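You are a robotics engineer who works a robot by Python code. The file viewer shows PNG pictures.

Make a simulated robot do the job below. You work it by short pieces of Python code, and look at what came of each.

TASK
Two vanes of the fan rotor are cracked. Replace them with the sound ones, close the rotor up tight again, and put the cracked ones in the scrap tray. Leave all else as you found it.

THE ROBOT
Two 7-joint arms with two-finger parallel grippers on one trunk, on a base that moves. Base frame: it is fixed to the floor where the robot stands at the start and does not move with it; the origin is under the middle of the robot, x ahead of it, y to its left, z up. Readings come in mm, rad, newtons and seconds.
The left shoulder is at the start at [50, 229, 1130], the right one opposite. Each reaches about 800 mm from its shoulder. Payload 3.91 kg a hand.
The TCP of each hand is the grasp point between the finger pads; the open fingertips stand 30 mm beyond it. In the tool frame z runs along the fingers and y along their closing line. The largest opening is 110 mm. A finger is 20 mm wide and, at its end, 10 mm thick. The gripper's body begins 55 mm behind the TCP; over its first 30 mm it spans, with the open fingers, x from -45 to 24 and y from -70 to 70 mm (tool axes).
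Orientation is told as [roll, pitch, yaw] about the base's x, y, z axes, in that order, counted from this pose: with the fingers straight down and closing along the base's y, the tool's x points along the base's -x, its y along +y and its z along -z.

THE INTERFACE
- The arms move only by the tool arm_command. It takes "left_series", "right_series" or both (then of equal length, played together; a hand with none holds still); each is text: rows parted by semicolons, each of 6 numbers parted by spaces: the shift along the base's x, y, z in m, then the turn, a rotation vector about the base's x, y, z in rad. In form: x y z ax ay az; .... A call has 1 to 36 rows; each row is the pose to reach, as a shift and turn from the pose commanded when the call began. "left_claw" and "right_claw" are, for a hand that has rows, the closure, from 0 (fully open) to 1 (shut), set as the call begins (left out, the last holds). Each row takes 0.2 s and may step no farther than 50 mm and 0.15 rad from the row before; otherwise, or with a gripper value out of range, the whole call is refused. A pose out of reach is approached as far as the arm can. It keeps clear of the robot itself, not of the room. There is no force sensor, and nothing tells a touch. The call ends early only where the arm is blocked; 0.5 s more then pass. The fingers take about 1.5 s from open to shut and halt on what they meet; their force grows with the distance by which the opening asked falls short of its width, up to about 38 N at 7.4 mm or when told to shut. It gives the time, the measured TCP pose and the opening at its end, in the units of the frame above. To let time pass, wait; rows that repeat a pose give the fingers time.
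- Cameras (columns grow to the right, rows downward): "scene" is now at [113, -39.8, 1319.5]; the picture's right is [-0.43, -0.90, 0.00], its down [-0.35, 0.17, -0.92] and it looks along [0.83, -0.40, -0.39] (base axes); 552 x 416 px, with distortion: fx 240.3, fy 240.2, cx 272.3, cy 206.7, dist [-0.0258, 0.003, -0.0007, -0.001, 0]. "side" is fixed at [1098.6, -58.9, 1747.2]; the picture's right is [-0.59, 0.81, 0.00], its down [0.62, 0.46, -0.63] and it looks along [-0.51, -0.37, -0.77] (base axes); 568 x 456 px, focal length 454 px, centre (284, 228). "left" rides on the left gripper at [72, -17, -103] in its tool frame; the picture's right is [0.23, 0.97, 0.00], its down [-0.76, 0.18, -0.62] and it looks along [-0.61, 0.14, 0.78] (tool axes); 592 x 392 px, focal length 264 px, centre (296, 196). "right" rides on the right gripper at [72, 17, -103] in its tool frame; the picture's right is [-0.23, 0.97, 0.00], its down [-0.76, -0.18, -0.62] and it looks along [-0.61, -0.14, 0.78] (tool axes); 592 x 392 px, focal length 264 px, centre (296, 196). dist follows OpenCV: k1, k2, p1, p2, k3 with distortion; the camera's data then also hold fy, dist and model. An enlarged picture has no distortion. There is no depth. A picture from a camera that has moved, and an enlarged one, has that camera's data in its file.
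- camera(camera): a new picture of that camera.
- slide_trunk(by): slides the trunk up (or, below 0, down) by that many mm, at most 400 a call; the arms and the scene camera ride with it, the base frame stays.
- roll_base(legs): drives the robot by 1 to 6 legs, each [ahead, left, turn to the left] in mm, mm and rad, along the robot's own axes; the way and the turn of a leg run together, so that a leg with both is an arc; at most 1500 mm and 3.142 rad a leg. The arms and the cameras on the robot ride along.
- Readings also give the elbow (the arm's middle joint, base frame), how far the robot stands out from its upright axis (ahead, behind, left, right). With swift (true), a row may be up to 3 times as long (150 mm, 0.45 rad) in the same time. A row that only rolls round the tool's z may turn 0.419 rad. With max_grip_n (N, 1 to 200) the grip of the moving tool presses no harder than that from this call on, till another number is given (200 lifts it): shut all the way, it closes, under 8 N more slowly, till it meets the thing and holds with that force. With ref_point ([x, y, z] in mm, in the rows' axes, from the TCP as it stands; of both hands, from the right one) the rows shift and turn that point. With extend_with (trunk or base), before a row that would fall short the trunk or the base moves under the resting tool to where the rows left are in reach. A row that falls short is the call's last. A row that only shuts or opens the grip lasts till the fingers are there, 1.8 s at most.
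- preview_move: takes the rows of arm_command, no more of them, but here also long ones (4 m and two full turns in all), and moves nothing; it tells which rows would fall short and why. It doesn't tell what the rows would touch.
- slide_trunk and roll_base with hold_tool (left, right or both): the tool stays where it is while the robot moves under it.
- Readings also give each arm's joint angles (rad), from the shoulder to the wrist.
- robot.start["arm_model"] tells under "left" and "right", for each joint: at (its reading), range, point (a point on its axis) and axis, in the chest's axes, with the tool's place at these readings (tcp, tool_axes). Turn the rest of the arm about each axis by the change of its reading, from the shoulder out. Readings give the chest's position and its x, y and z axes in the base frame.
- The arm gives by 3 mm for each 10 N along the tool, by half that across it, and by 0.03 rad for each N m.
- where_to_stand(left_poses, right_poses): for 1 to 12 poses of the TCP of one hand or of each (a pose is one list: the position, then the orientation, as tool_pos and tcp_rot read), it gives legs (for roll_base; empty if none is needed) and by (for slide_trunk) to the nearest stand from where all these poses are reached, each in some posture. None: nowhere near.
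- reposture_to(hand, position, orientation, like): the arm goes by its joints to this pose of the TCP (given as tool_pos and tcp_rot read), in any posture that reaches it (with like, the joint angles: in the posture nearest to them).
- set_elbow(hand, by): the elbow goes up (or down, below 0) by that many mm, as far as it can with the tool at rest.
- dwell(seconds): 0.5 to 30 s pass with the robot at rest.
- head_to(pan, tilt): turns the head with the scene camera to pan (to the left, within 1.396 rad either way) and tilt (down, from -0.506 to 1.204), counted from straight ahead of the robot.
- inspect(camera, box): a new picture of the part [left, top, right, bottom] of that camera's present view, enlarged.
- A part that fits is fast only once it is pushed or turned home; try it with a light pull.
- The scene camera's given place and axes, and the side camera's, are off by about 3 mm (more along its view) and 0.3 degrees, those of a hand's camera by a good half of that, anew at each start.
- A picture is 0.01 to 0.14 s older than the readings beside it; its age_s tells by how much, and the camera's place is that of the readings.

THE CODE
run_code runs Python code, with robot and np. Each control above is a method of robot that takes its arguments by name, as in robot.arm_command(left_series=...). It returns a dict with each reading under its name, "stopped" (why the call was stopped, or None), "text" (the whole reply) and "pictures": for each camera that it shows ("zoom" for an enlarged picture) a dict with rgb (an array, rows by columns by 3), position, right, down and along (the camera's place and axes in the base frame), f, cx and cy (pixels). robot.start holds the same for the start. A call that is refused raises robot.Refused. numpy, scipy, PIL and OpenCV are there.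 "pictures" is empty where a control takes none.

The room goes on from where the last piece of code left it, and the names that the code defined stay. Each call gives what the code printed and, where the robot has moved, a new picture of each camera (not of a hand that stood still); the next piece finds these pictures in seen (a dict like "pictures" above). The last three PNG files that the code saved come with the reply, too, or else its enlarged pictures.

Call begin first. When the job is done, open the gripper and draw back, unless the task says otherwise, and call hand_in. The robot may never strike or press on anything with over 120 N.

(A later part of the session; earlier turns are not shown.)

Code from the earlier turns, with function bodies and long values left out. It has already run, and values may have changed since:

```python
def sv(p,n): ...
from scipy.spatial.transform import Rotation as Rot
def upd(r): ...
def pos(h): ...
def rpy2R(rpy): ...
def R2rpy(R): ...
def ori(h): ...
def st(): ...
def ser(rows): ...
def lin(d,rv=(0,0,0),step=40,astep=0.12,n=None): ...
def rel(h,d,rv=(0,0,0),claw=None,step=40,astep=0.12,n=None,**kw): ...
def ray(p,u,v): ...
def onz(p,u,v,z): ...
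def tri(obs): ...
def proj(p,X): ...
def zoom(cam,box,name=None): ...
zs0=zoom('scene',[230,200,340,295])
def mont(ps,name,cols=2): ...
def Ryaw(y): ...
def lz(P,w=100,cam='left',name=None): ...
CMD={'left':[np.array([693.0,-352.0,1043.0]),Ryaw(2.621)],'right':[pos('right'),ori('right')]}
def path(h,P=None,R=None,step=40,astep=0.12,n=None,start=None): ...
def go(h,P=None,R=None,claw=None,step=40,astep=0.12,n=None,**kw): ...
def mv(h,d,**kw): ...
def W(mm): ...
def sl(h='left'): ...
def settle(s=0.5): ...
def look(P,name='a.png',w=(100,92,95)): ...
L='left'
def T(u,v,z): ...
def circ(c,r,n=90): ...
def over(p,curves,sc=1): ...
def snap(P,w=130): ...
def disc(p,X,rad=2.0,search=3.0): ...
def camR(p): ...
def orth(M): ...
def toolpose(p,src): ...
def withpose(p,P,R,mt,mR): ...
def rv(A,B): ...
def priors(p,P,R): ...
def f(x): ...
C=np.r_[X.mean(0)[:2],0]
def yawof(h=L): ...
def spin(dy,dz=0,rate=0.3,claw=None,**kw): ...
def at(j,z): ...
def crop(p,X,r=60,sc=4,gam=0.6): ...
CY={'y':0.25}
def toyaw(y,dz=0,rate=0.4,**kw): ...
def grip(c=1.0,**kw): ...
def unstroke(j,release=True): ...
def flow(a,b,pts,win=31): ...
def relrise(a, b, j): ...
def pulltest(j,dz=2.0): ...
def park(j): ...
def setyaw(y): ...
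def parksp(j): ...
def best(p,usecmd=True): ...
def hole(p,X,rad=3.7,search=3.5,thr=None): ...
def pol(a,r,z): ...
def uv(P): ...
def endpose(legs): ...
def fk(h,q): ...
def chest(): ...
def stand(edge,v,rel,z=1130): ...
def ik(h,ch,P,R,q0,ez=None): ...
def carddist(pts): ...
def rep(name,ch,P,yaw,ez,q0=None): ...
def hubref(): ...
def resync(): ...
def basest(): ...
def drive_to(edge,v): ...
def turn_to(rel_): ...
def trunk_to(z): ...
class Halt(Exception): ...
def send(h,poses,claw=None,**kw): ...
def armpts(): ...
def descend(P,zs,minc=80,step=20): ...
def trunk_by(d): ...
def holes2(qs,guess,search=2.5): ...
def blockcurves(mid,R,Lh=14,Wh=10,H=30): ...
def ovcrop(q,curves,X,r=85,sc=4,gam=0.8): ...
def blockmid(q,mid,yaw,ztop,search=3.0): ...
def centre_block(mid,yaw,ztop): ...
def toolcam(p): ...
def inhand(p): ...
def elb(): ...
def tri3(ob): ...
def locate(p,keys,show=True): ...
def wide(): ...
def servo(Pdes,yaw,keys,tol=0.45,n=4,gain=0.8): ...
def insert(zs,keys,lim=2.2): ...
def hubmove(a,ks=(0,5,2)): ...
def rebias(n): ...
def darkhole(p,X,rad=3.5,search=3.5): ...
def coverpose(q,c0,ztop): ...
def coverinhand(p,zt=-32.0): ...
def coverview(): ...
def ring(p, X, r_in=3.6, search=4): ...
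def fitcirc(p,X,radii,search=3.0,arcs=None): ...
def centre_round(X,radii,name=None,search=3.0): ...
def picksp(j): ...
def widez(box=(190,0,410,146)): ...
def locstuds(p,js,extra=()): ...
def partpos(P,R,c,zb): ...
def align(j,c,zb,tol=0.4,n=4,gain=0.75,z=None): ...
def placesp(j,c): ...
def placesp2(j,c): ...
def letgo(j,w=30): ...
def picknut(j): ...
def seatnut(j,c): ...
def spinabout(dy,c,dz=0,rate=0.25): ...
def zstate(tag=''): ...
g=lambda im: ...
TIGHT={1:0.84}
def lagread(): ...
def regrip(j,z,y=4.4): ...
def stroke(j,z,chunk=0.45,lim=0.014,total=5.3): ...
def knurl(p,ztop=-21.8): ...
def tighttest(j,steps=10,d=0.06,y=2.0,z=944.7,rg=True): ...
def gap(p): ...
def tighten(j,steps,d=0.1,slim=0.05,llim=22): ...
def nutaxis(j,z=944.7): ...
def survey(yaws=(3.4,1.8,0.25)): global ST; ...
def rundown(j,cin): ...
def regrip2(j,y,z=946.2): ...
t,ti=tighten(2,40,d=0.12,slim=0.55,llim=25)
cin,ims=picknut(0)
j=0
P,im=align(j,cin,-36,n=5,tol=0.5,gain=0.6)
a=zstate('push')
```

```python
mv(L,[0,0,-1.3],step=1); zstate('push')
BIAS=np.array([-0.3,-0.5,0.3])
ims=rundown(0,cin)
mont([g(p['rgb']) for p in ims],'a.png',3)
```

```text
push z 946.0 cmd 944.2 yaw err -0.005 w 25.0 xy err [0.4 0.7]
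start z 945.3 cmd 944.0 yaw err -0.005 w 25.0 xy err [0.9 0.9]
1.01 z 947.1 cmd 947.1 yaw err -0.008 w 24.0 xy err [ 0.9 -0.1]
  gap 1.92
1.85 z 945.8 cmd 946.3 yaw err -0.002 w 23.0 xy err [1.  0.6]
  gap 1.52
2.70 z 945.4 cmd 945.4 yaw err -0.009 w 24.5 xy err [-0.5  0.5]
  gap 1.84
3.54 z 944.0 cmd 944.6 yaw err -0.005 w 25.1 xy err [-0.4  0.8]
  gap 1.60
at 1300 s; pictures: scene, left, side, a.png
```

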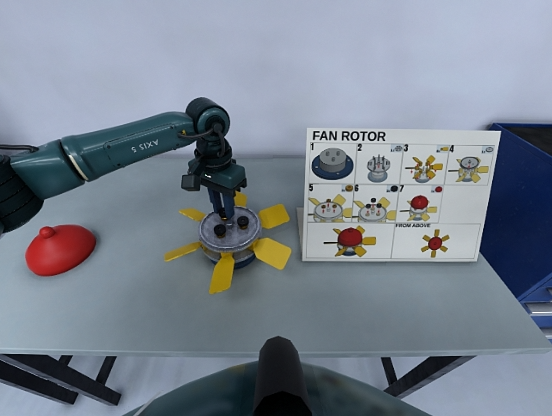

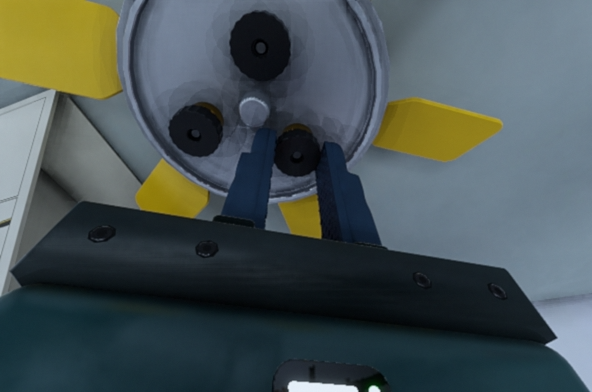

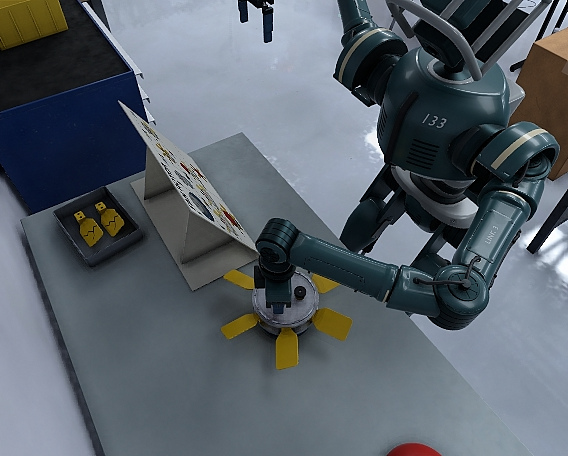

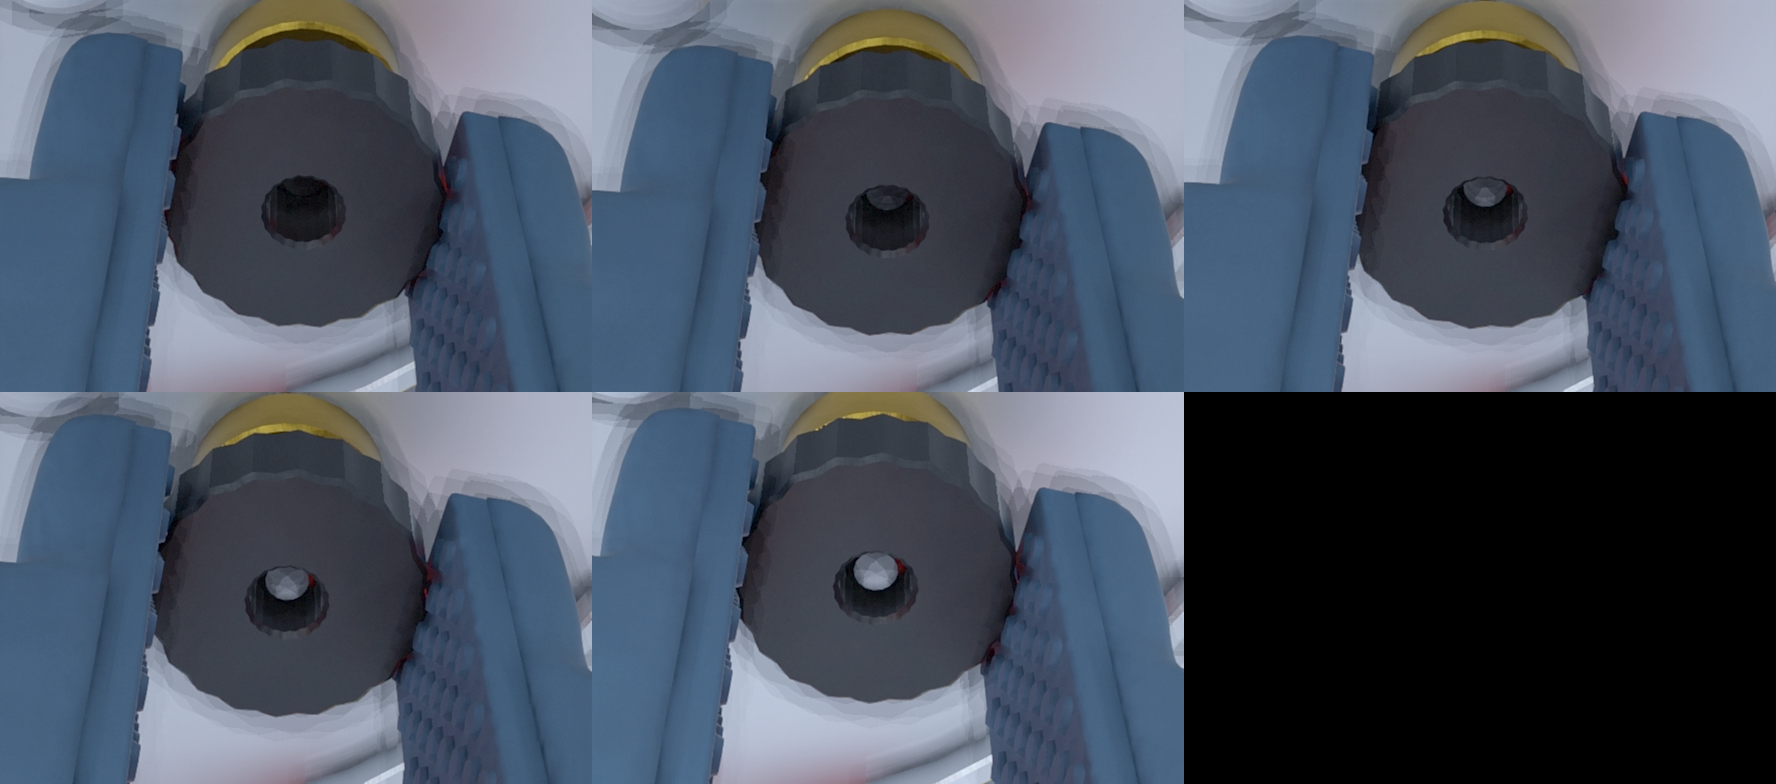

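```python
j=0
regrip(0,945.4); spinabout(-2.6,(0,0),-0.4,rate=0.25); zstate()
regrip2(0,4.4,945.0)
t,ti=tighten(0,42,d=0.12,slim=0.55,llim=28); print(t)
mont([g(p['rgb']) for p in (ti[0],ti[len(ti)//2],ti[-1])],'a.png',3)
```

```text
z 944.2 cmd 945.3 yaw err -0.005 w 23.3 xy err [-0.6 -0.4]
nut [ 723.52 -347.16  922.7 ] off [-0.16 -1.09]
nut [ 723.68 -346.6   922.7 ] off [0.08 0.37]
yaw 4.40 lag -7 slip 0.000 w 24.6 c [0.1 0.1] gap 1.52 dP [ 0.3  0.7 -1.8]
yaw 4.28 lag -5 slip 0.001 w 24.6 c [0.1 0.1] gap 1.44 dP [-0.4  0.6 -1.1]
yaw 4.16 lag -2 slip -0.005 w 24.6 c [0.1 0.2] gap 1.52 dP [-0.6  0.4 -1. ]
yaw 4.04 lag -4 slip -0.006 w 24.6 c [0.1 0.2] gap 1.44 dP [-0.1  0.4 -1.2]
yaw 3.92 lag -7 slip -0.001 w 24.6 c [0.1 0.1] gap 1.52 dP [ 0.   0.4 -1. ]
yaw 3.80 lag -5 slip 0.002 w 24.6 c [0.1 0.1] gap 1.44 dP [ 0.1  0.5 -1.1]
yaw 3.68 lag -2 slip -0.031 w 24.6 c [0.1 0.2] gap 1.36 dP [ 0.1  1.1 -1.5]
yaw 3.56 lag -5 slip -0.013 w 24.6 c [0.1 0.2] gap 1.36 dP [ 0.2  0.2 -0.8]
yaw 3.44 lag -4 slip 0.037 w 24.6 c [0.1 0.2] gap 1.36 dP [ 0.   0.8 -1.5]
yaw 3.32 lag -4 slip 0.007 w 24.5 c [0.1 0.2] gap 1.36 dP [-0.5  0.6 -1.3]
yaw 3.20 lag -2 slip -0.136 w 24.5 c [0.2 0.2] gap 1.28 dP [ 1.1  0.6 -1.2]
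yaw 3.08 lag -4 slip -0.255 w 24.5 c [0.2 0.2] gap 1.28 dP [ 0.3  0.8 -1.4]
yaw 2.96 lag -3 slip -0.216 w 24.1 c [1.  0.2] gap 1.36 dP [ 0.1  0.7 -1. ]
yaw 2.84 lag -2 slip -0.094 w 23.4 c [0.8 0.2] gap 1.36 dP [ 0.   0.5 -0.4]
yaw 2.72 lag -3 slip -0.069 w 23.3 c [0.6 0.2] gap 1.20 dP [-0.3  0.5 -0.6]
yaw 2.60 lag -4 slip -0.055 w 23.3 c [ 0.7 -0. ] gap 1.36 dP [ 0.1  0.5 -0.7]
yaw 2.48 lag -6 slip -0.037 w 23.3 c [ 0.7 -0. ] gap 1.28 dP [-0.8  0.8 -0.7]
yaw 2.36 lag -3 slip -0.043 w 23.3 c [0.6 0.1] gap 1.28 dP [ 0.2  0.8 -0.9]
yaw 2.24 lag -4 slip -0.046 w 23.3 c [0.8 0.1] gap 1.36 dP [-0.3  0.7 -0.8]
yaw 2.12 lag -4 slip -0.042 w 23.3 c [0.7 0.1] gap 1.36 dP [ 0.4  0.1 -0.8]
yaw 2.00 lag -5 slip -0.040 w 23.3 c [0.8 0.1] gap 1.44 dP [-0.4  0.3 -0.4]
yaw 1.88 lag -5 slip -0.038 w 23.3 c [0.8 0.1] gap 1.36 dP [-0.4  0.4 -0.1]
yaw 1.76 lag -4 slip -0.035 w 23.3 c [0.7 0.1] gap 1.28 dP [-0.8 -0.3  0.1]
yaw 1.64 lag -3 slip -0.030 w 23.3 c [0.7 0.1] gap 1.20 dP [-0.9  0.7 -1.1]
yaw 1.52 lag -3 slip -0.029 w 23.3 c [0.9 0.1] gap 1.36 dP [-1.5  0.6 -0.8]
yaw 1.40 lag -2 slip -0.027 w 23.3 c [0.8 0.1] gap 1.28 dP [-0.6  0.3 -0.8]
yaw 1.28 lag 0 slip -0.025 w 23.3 c [0.8 0.1] gap 1.28 dP [-0.7  0.3 -1.2]
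yaw 1.16 lag -3 slip -0.029 w 23.3 c [0.9 0.2] gap 1.36 dP [-0.9  0.1 -0.6]
yaw 1.04 lag -0 slip -0.023 w 23.3 c [0.9 0.1] gap 1.28 dP [-0.9  0.4 -0.8]
yaw 0.92 lag -4 slip -0.015 w 23.3 c [0.9 0.1] gap 1.28 dP [-0.7  0.3 -1.1]
yaw 0.80 lag -2 slip -0.014 w 23.3 c [1.  0.1] gap 1.36 dP [-0.8  0.4 -0.9]
yaw 0.68 lag -3 slip -0.012 w 23.3 c [1.  0.1] gap 1.36 dP [-1.2  0.3 -1.2]
yaw 0.56 lag 13 slip 0.019 w 23.2 c [0.6 0.2] gap 1.36 dP [-1.1  0.7 -1.3]
yaw 0.44 lag 7 slip 0.153 w 24.1 c [1.  0.2] gap 1.36 dP [-0.5  0.4 -0.6]
yaw 0.32 lag 6 slip 0.274 w 24.8 c [0.6 0.2] gap 1.36 dP [-0.6  1.  -0.9]
yaw 0.20 lag 1 slip 0.404 w 24.8 c [0.3 0.2] gap 1.20 dP [-1.   0.6 -0.8]
yaw 0.08 lag -5 slip 0.526 w 24.3 c [0.7 0.2] gap 1.36 dP [-1.2  1.4 -1.1]
yaw -0.04 lag -7 slip 0.650 w 23.8 c [-0.4  0.1] gap 1.36 dP [ 0.6  0.5 -0.9]
True
at 1352 s; pictures: scene, left, side, a.png
```

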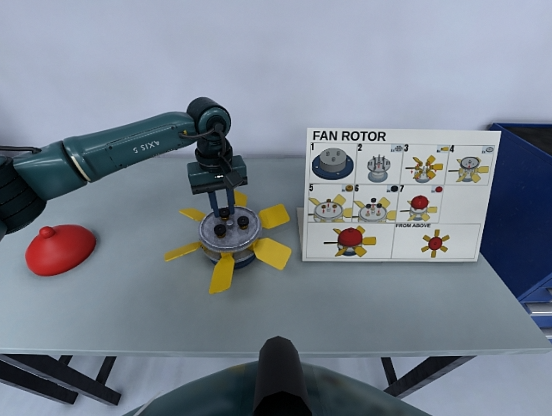

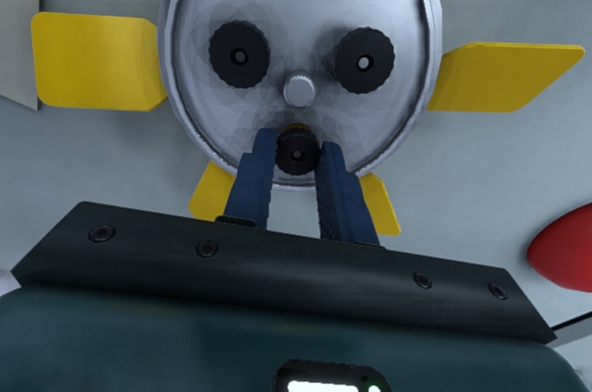

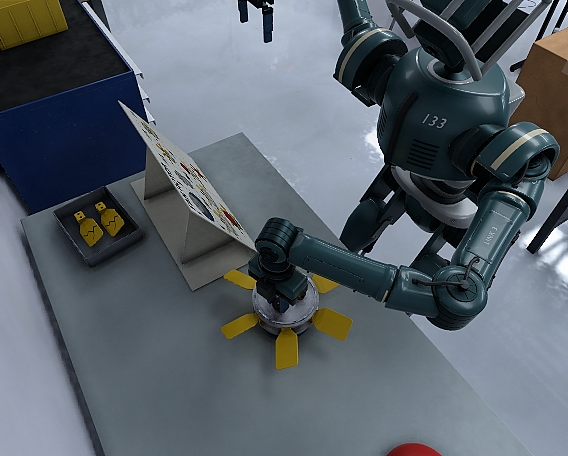

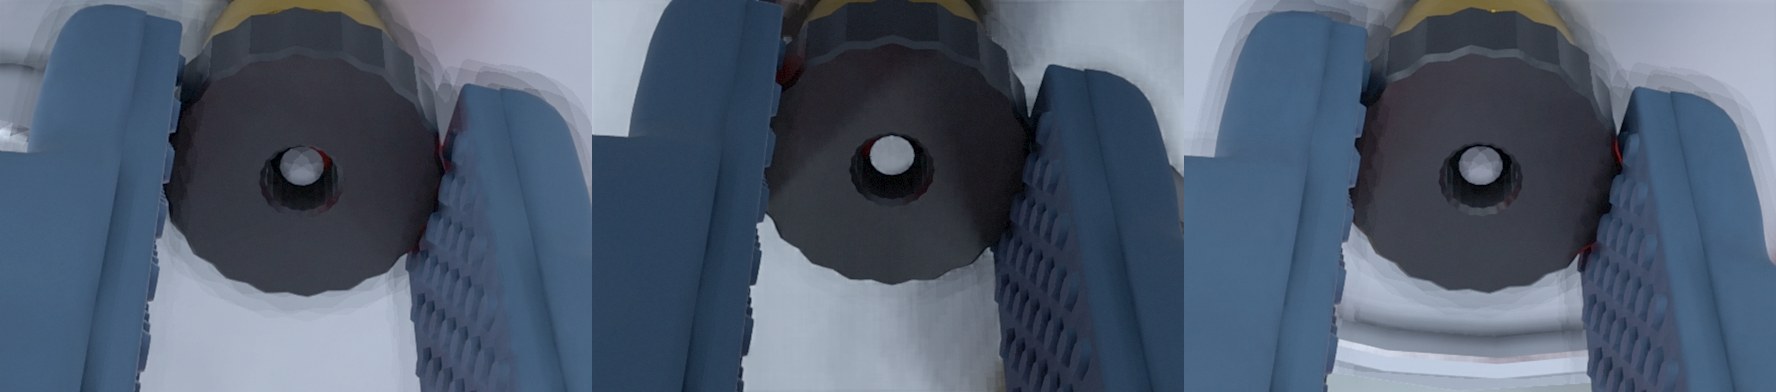

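```python
import inspect as _i
grip(W(36)); mv(L,[0,0,40]); sl()
j=1
go(L,at(1,985)); go(L,at(1,955)); settle(); 
toyaw(1.0)
o=nutaxis(1); sl()
p=snap(at(1,922),130); mont([p],'a.png',cols=1)
```

```text
left cmd [ 723.7 -347.1  985. ] err [ 1.   1.1 -0.7] [ 1. -2. -7.] yaw -0.047 w 35.6 [1.538, 0.459, -1.405, 1.436, -1.623, 1.716, -1.845] t 1354.2
nut [ 680.48 -379.69  922.7 ] off [-1.18 -1.13]
left cmd [ 681.5 -379.2  955. ] err [ 1.   1.1 -0.1] [ 2. -0. -5.] yaw 0.995 w 35.6 [1.47, 0.387, -1.408, 1.513, -1.672, 1.691, -0.663] t 1357.7
at 1358 s; pictures: scene, left, side, a.png
```

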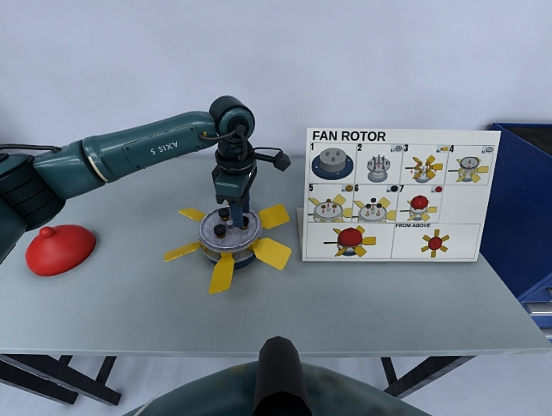

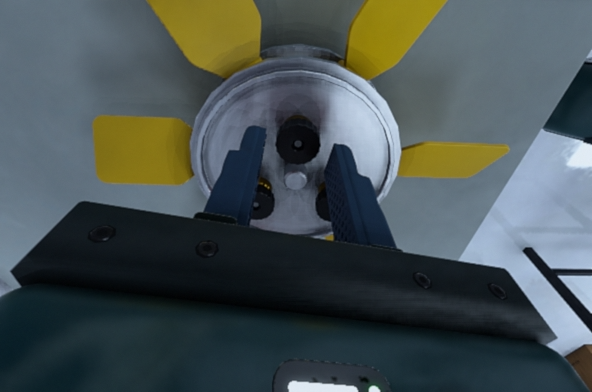

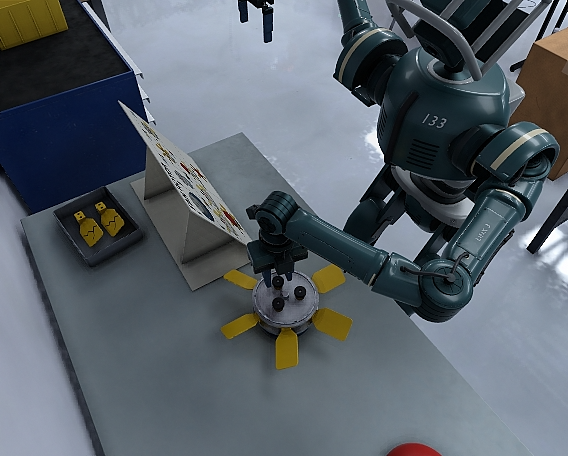

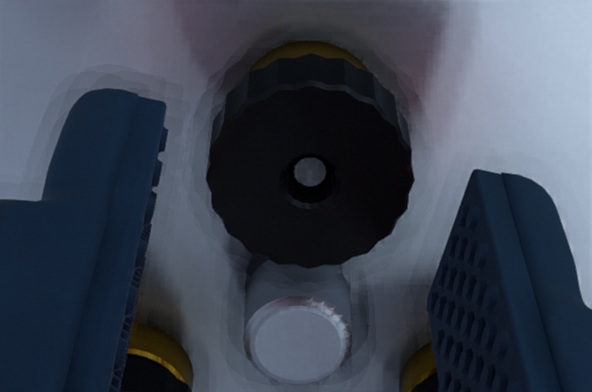

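```python
mv(L,o*0.7)
regrip2(1,1.0,945.2); sl()
ok,ims=tighten(1,8,d=0.12,slim=0.55,llim=28); print(ok)
mont([ims[0],ims[-1]],'a.png',cols=2)
```

```text
nut [ 680.64 -379.69  922.7 ] off [ 0.15 -0.19]
nut [ 681.44 -379.21  922.7 ] off [0.72 0.72]
left cmd [ 681.1 -379.7  945.2] err [ 0.5 -0.6 -0.4] [  4.   2. -10.] yaw 0.99 w 24.8 [1.457, 0.382, -1.421, 1.51, -1.682, 1.676, -0.665] t 1363.6
yaw 1.00 lag -8 slip 0.000 w 24.8 c [ 0.5 -0. ] gap 1.28 dP [-0.6 -0.7 -0.5]
yaw 0.88 lag -5 slip 0.115 w 24.3 c [-0.1 -0.1] gap 1.44 dP [-0.2  0.3 -0.5]
yaw 0.76 lag -7 slip 0.193 w 23.4 c [-0.2  0.1] gap 1.44 dP [ 0.1  0.8 -0.3]
yaw 0.64 lag 2 slip 0.320 w 23.0 c [-0.8  0.2] gap 1.44 dP [ 0.7  1.4 -0.4]
yaw 0.52 lag 11 slip 0.442 w 23.7 c [-1.4 -0. ] gap 1.20 dP [ 0.7  0.6 -0.4]
yaw 0.40 lag 5 slip 0.554 w 24.7 c [-0.2  0.1] gap 1.20 dP [-0.4  0.2 -0.7]
True
at 1369 s; pictures: scene, left, side, a.png
```

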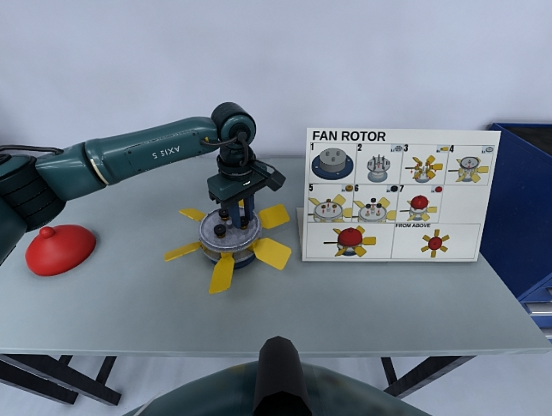

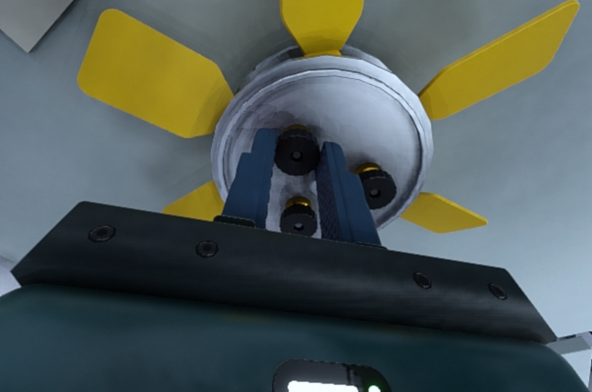

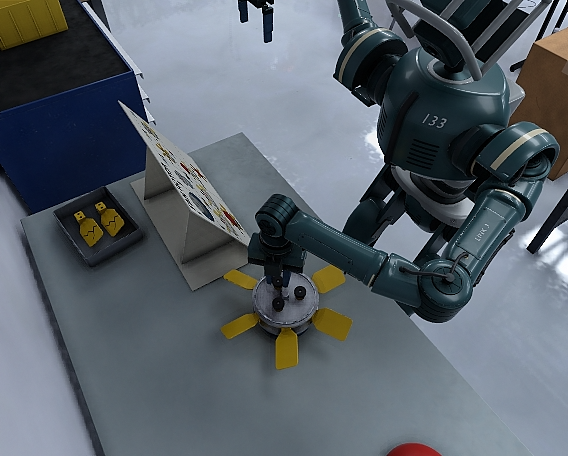

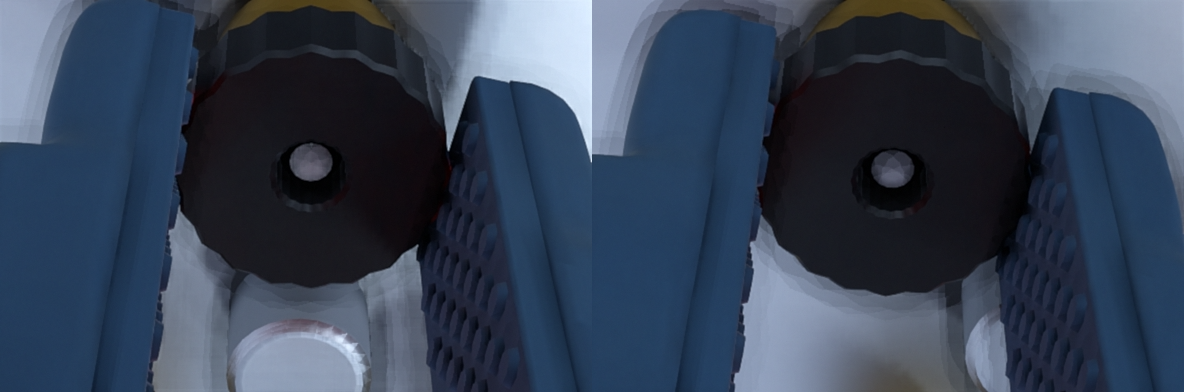

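```python
ok,ims=tighten(1,5,d=0.12,slim=0.55,llim=28); print(ok)
grip(W(36)); mv(L,[0,0,40])
j=2
go(L,at(2,985)); toyaw(1.0); go(L,at(2,955)); settle()
o=nutaxis(2); sl()
p=snap(at(2,922),130); mont([p],'a.png',cols=1)
```

```text
yaw 0.40 lag 5 slip 0.000 w 24.7 c [-0.2  0.1] gap 1.20 dP [-0.3  0.2 -0.7]
yaw 0.28 lag 3 slip 0.135 w 24.9 c [-0.2  0.1] gap 1.36 dP [-0.1  0.2 -0.6]
yaw 0.16 lag 1 slip 0.262 w 24.8 c [ 0.1 -0. ] gap 1.20 dP [-1.6  0.3 -1.2]
yaw 0.04 lag -6 slip 0.392 w 24.1 c [-0.6 -0. ] gap 1.20 dP [-0.4 -0.1 -0.9]
yaw -0.08 lag -2 slip 0.502 w 23.2 c [-0.7  0.2] gap 1.36 dP [ 0.6  0.9 -0.9]
yaw -0.20 lag 15 slip 0.605 w 23.2 c [-1.2 -0. ] gap 1.20 dP [ 1.1  1.2 -0.7]
True
nut [ 673.08 -326.48  922.7 ] off [-1.67 -1.12]
left cmd [ 674.2 -325.8  955. ] err [1.4 0.8 0.8] [ -3.  -4. -10.] yaw 0.99 w 36.5 [1.468, 0.565, -1.424, 1.707, -1.648, 1.67, -0.649] t 1379.9
at 1380 s; pictures: scene, left, side, a.png
```

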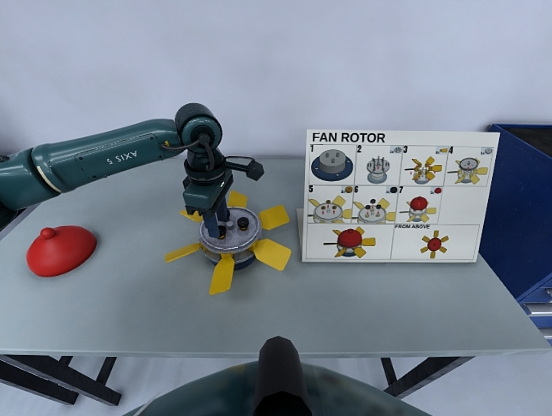

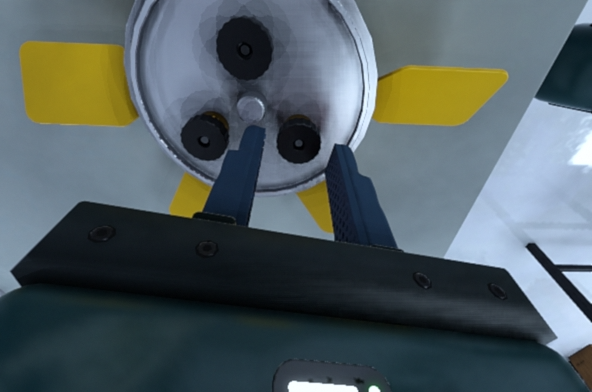

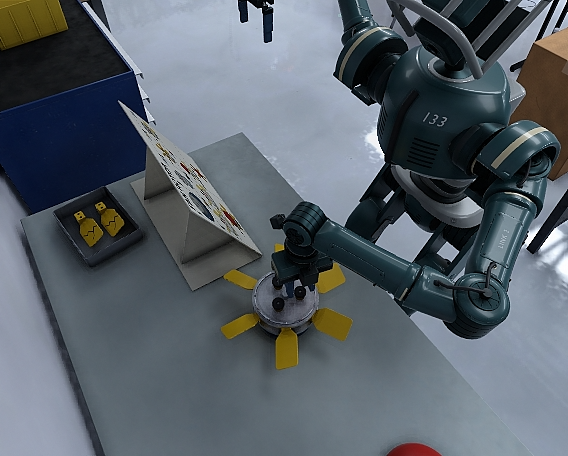

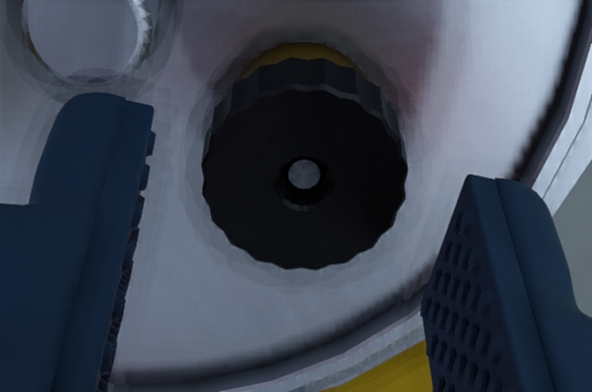

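```python
mv(L,o*0.6)
toyaw(2.2)
regrip2(2,2.7,945.2); sl()
ok,ims=tighten(2,9,d=0.12,slim=0.95,llim=28); print(ok)
mont([ims[0],ims[-1]],'a.png',cols=2)
```

```text
nut [ 673.72 -326.24  922.7 ] off [0.64 0.7 ]
nut [ 672.76 -325.76  922.7 ] off [-0.78  0.81]
left cmd [ 673.1 -325.8  945.2] err [-0.1 -0.8  0.1] [  3.  -1. -10.] yaw 2.69 w 25.0 [1.415, 0.555, -1.391, 1.703, -1.691, 1.688, 1.051] t 1386.9
yaw 2.70 lag -9 slip 0.000 w 25.0 c [0.2 0.1] gap 1.20 dP [ 0.5 -0.6  0.2]
yaw 2.58 lag 2 slip 0.101 w 24.7 c [-0.   0.2] gap 1.28 dP [ 0.6 -0.2 -0.3]
yaw 2.46 lag -0 slip 0.239 w 24.7 c [-1.1 -0.1] gap 1.04 dP [ 0.2  0.1 -1. ]
yaw 2.34 lag -4 slip 0.356 w 23.9 c [-1.2 -0. ] gap 1.04 dP [ 0.2  0.1 -0.5]
yaw 2.22 lag -1 slip 0.483 w 23.1 c [-1.  -0.1] gap 1.20 dP [ 0.8 -0.5 -0.9]
yaw 2.10 lag 6 slip 0.579 w 23.6 c [-0.2  0.1] gap 1.28 dP [ 0.6 -0.4 -0.8]
yaw 1.98 lag 11 slip 0.700 w 24.4 c [-1.1 -0. ] gap 1.28 dP [ 0.3  0.5 -1.3]
yaw 1.86 lag 3 slip 0.828 w 24.7 c [-1.5 -0. ] gap 1.36 dP [ 0.4  1.3 -0.8]
yaw 1.74 lag -2 slip 0.956 w 24.7 c [-1.6 -0. ] gap 1.28 dP [ 0.   0.7 -1.1]
True
at 1396 s; pictures: scene, left, side, a.png
```

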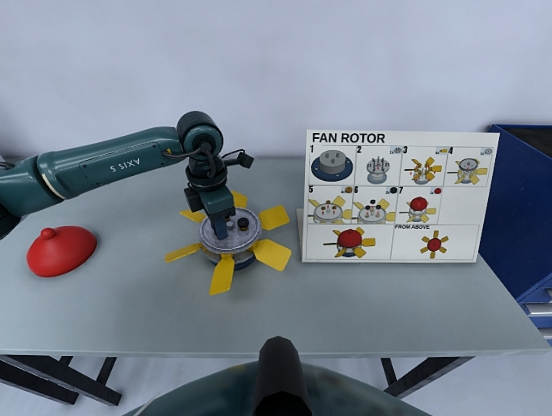

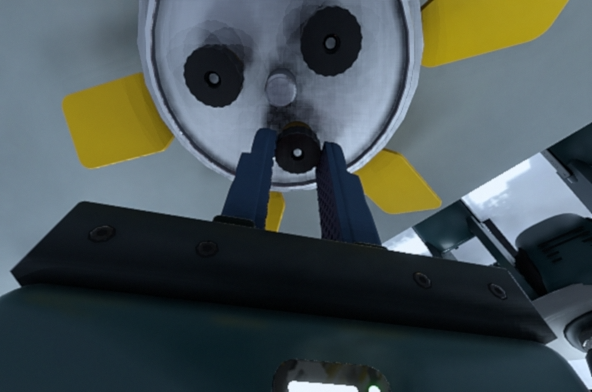

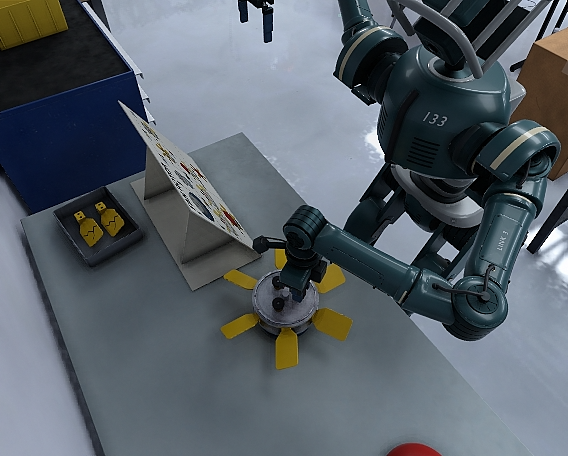

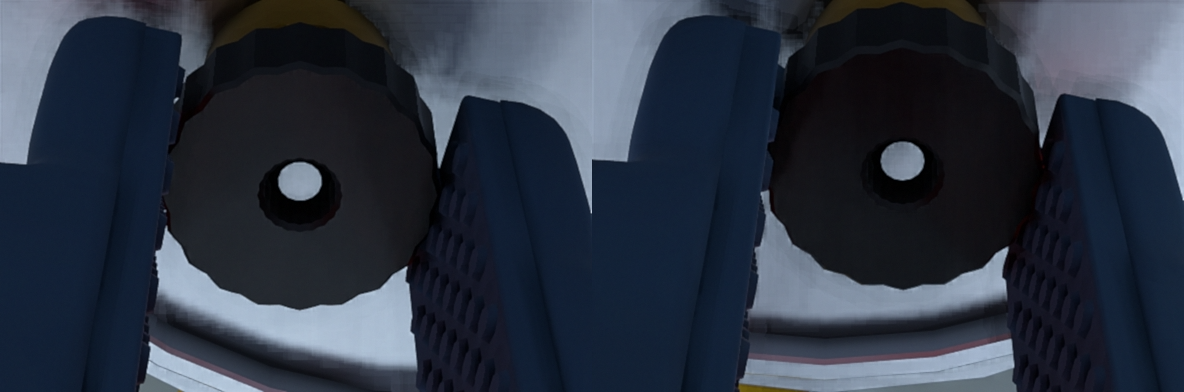

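```python
grip(W(36)); mv(L,[0,0,40])
j=0
go(L,at(0,985)); toyaw(0.7); go(L,at(0,955)); settle()
o=nutaxis(0); mv(L,o*0.6)
regrip2(0,0.7,945.2); sl()
ok,ims=tighten(0,9,d=0.12,slim=0.95,llim=28); print(ok)
mont([ims[0],ims[-1]],'a.png',cols=2)
```

```text
nut [ 722.8  -346.52  922.7 ] off [-1.7  -0.43]
nut [ 723.92 -346.04  922.7 ] off [ 0.46 -0.33]
nut [ 724.  -346.6  922.7] off [ 0.53 -0.38]
left cmd [ 723.6 -346.8  945.2] err [-1.1  0.9 -0.6] [  4.  -0. -13.] yaw 0.687 w 23.2 [1.461, 0.463, -1.431, 1.445, -1.681, 1.651, -1.108] t 1406.0
yaw 0.70 lag -11 slip 0.000 w 23.2 c [0.5 0.1] gap 1.28 dP [-0.7 -0.1 -0.9]
yaw 0.58 lag 13 slip 0.073 w 23.3 c [-0.5  0.3] gap 1.20 dP [ 0.5  0.7 -0.7]
yaw 0.46 lag 9 slip 0.220 w 24.2 c [-1. -0.] gap 1.12 dP [ 0.6  1.2 -0.5]
yaw 0.34 lag 4 slip 0.342 w 24.8 c [-0.2  0.1] gap 1.36 dP [ 0.8 -0.1 -0.8]
yaw 0.22 lag -1 slip 0.468 w 24.9 c [-0.2  0.1] gap 1.20 dP [-0.3  0.6 -0.2]
yaw 0.10 lag -3 slip 0.589 w 24.6 c [-0.1  0.1] gap 1.36 dP [0.8 0.5 0.1]
yaw -0.02 lag -9 slip 0.710 w 23.5 c [-0.   0.2] gap 1.36 dP [ 0.1 -0.1  0.1]
yaw -0.14 lag 1 slip 0.821 w 23.4 c [-0.7  0.2] gap 1.28 dP [ 0.9  0.5 -0.4]
yaw -0.26 lag 7 slip 0.939 w 23.6 c [-1.3  0.1] gap 1.20 dP [ 0.3  0.1 -0.6]
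yaw -0.38 lag 3 slip 1.061 w 24.5 c [-0.7  0.1] gap 1.28 dP [ 0.5 -0.4 -0.9]
True
at 1416 s; pictures: scene, left, side, a.png
```

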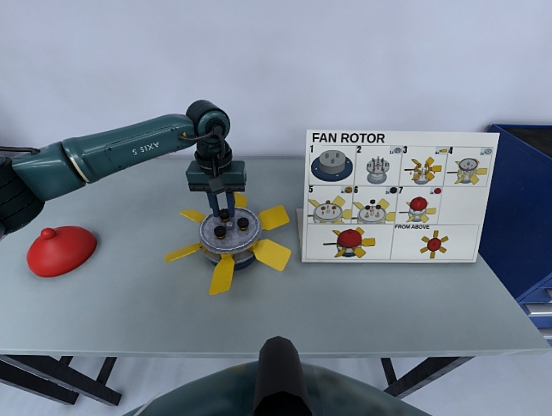

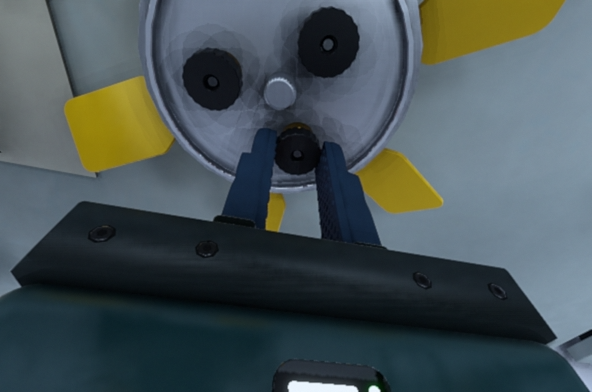

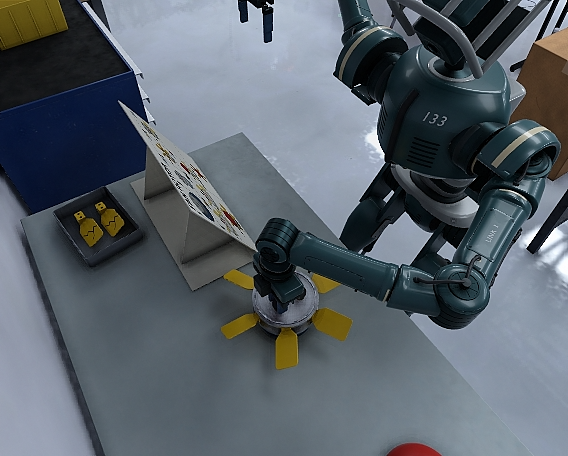

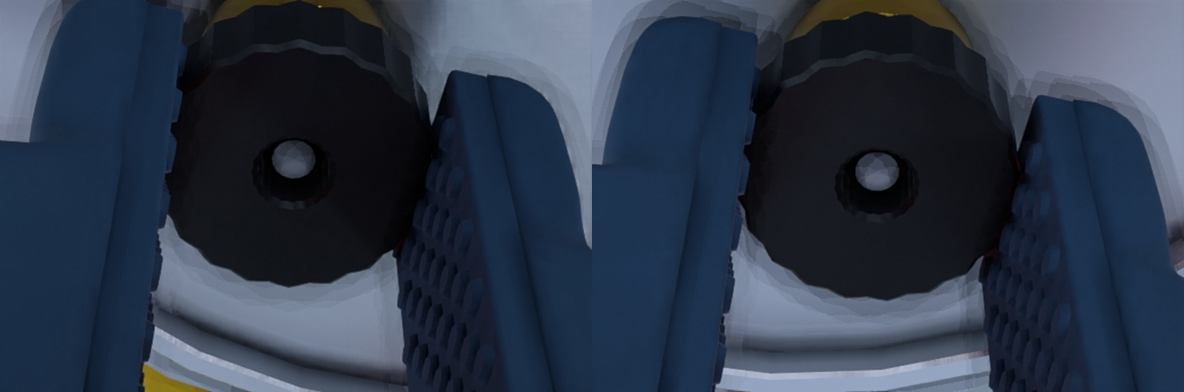

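```python
grip(W(36)); mv(L,[0,0,45]); toyaw(0.25); go(L,np.r_[C[:2],1030],claw=W(50)); settle()
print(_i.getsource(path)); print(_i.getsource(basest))
basest(); sl()
def prev(h,poses):
    P0,Rc=CMD[h]
    rows=[list((np.array(P)-P0)/1000)+list(Rot.from_matrix(R@Rc.T).as_rotvec()) for P,R in poses]
    return robot.preview_move(**{h+'_series':ser(rows)})['text']
R0=CMD[L][1]
print(prev(L,[(np.r_[829,46.5,1030],R0),(np.r_[829,46.5,913],R0),(np.r_[829,46.5,1060],R0),(np.r_[C[:2],1060],R0),(np.r_[C[:2],992],R0)]))
ps=look(np.r_[C[:2],900],'a.png',w=(300,120,130))
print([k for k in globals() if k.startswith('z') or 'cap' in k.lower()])
```

```text
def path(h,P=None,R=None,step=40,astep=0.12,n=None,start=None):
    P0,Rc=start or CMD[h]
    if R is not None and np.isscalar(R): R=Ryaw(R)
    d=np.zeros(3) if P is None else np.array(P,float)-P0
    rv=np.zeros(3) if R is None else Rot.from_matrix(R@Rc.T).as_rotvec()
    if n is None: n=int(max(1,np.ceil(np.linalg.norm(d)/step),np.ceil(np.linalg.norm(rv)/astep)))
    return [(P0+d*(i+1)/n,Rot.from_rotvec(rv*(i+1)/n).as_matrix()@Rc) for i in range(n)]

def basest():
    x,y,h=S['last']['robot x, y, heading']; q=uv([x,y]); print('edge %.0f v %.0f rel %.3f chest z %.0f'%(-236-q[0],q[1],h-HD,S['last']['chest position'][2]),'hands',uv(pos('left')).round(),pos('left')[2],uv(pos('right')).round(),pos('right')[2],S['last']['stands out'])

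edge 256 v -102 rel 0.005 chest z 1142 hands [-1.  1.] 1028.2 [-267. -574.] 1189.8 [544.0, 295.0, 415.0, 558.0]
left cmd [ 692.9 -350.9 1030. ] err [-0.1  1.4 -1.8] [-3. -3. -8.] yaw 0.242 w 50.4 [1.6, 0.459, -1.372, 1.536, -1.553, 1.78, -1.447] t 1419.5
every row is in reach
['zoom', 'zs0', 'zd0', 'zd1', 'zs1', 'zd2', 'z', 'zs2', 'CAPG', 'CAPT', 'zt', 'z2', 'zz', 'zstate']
at 1419 s; pictures: scene, left, side, a.png
```

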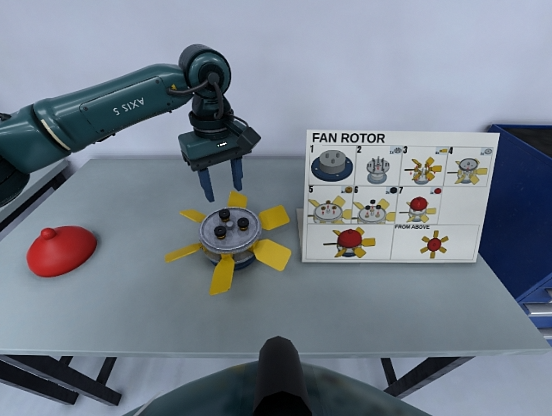

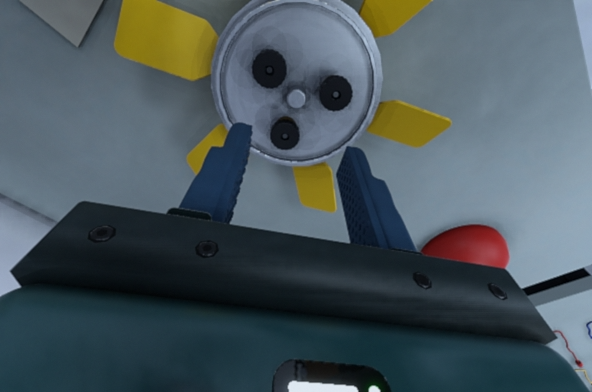

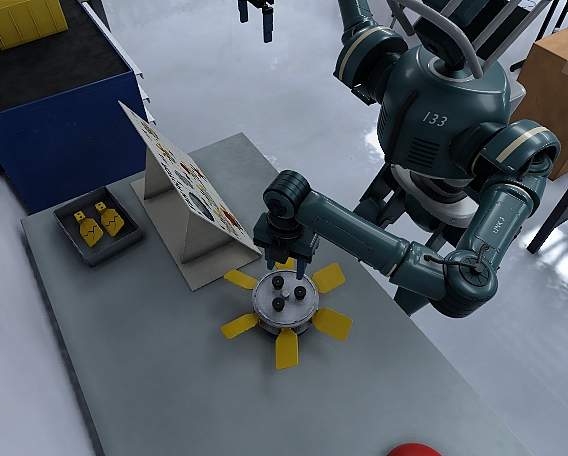

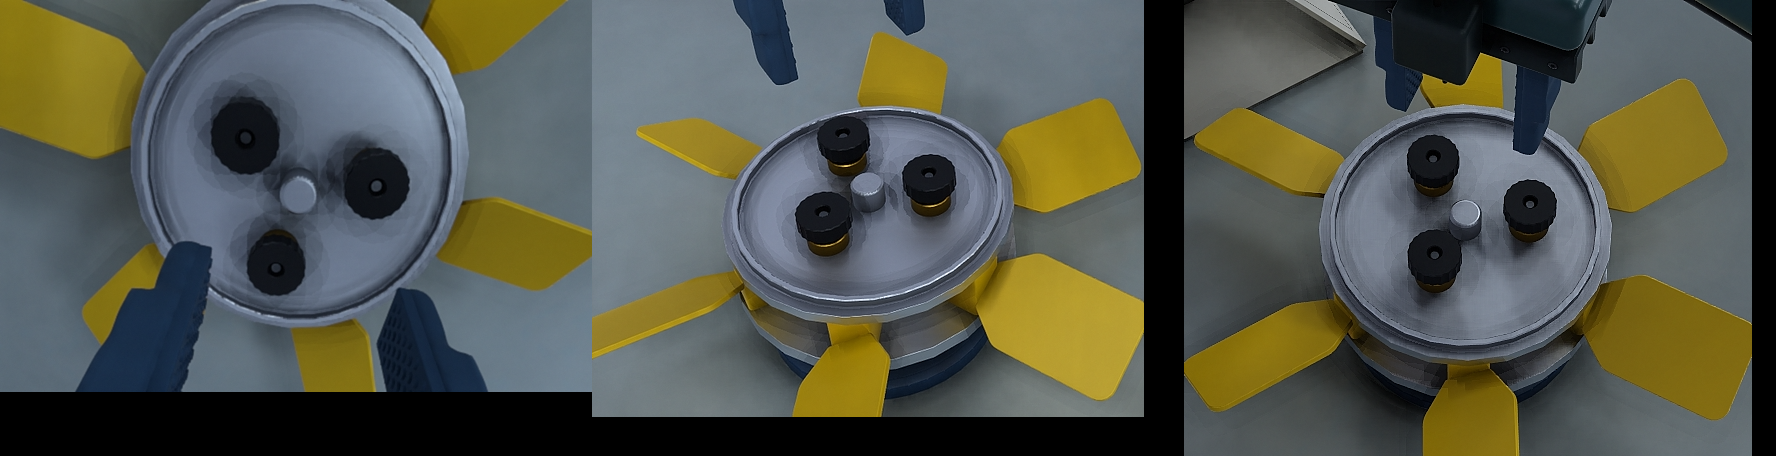

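```python
go(L,np.r_[C[:2],995]); 
res=[]
for y in (0.25,1.8,3.39,0.25):
    toyaw(y); p=snap(np.r_[C[:2],901],300); q=best(p); c,sc_=fitcirc(q,np.r_[C[:2],901],[72.0],search=2.4)
    p2=snap(np.r_[C[:2],915],110); q2=best(p2); 
    print(y,c.round(2),sc_,q['tool'][0].round(1)); res.append(over(q,[circ(c,72.0)]))
mont(res,'a.png',cols=2)
go(L,np.r_[C[:2],1030]); go(L,np.r_[829,46.5,1030]); go(L,np.r_[829,46.5,945]); sl()
ps=look(np.r_[829,46.5,895],'b.png',w=(130,92,95))
```

```text
0.25 [ 692.86 -351.46  901.  ] 2.7827171659465355 [ 693.2 -350.9  993.4]
1.8 [ 693.26 -351.3   901.  ] 2.923636879277285 [ 692.8 -350.7  993.5]
3.39 [ 692.54 -350.66  901.  ] 2.8843578159103536 [ 693.4 -351.1  994.5]
0.25 [ 692.86 -350.1   901.  ] 2.6918132990492527 [ 693.2 -351.1  994.5]
left cmd [829.   46.5 945. ] err [-0.7 -2.2  0.9] [ -1.  -2. 243.] yaw 0.243 w 50.4 [1.382, 1.216, -1.342, 1.274, -1.646, 1.6, -2.477] t 1433.2
at 1433 s; pictures: scene, left, side, a.png, b.png
```

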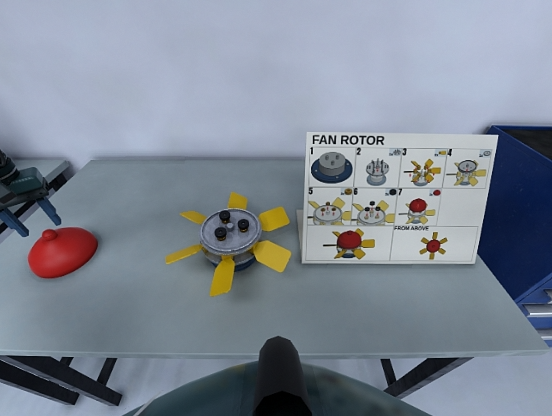

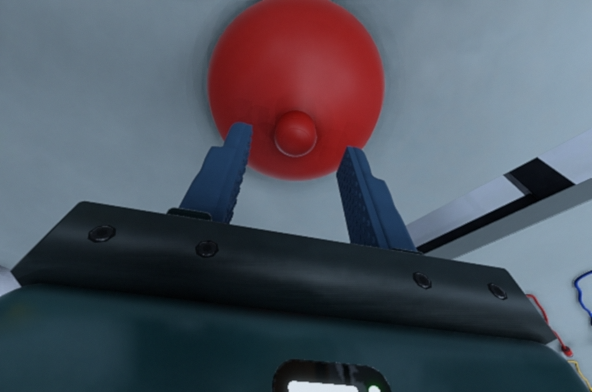

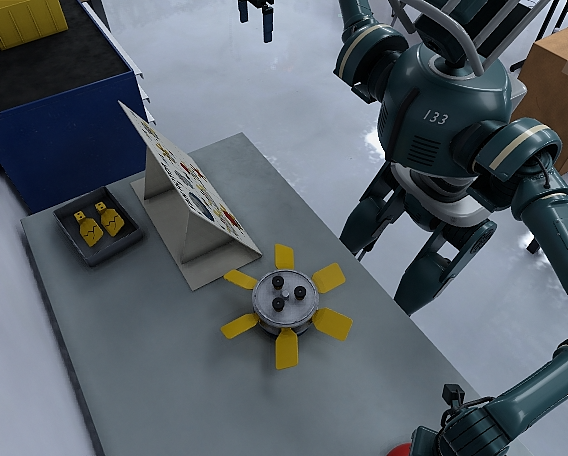

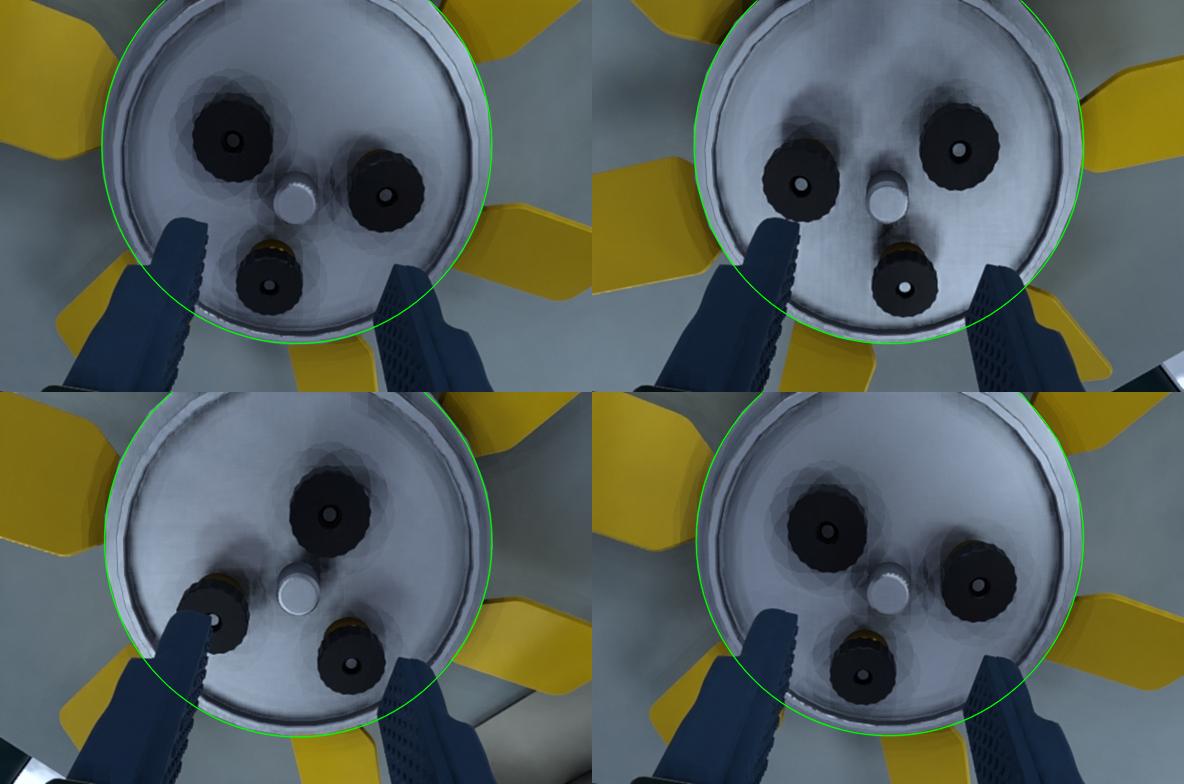

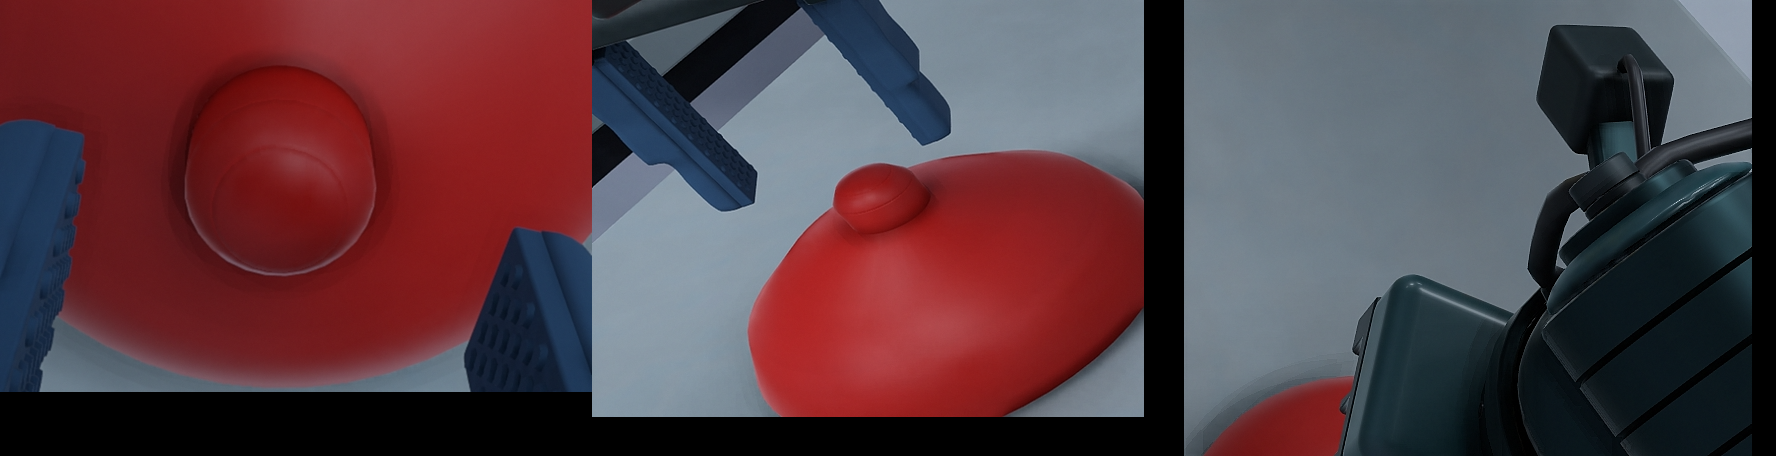

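```python
print(R0)
R0=np.diag([-1.,1.,-1.])
print(CMD[L][1]); settle(); sl()
print(zs0.keys())
```

```text
[[-9.68912422e-01 -2.47403959e-01 -1.42356020e-19]
 [-2.47403959e-01  9.68912422e-01  4.72146943e-19]
 [-2.11194934e-20 -4.92688481e-19 -1.00000000e+00]]
[[-9.68912422e-01 -2.47403959e-01 -1.42356020e-19]
 [-2.47403959e-01  9.68912422e-01  4.72146943e-19]
 [-2.11194934e-20 -4.92688481e-19 -1.00000000e+00]]
left cmd [829.   46.5 945. ] err [-0.6 -2.1  1.3] [-0. -2. -7.] yaw 0.243 w 50.4 [1.382, 1.216, -1.342, 1.274, -1.646, 1.6, -2.477] t 1433.7
dict_keys(['position', 'right', 'down', 'along', 'f', 'cx', 'cy', 'age_s', 'rgb'])
at 1434 s; pictures: scene, side
```

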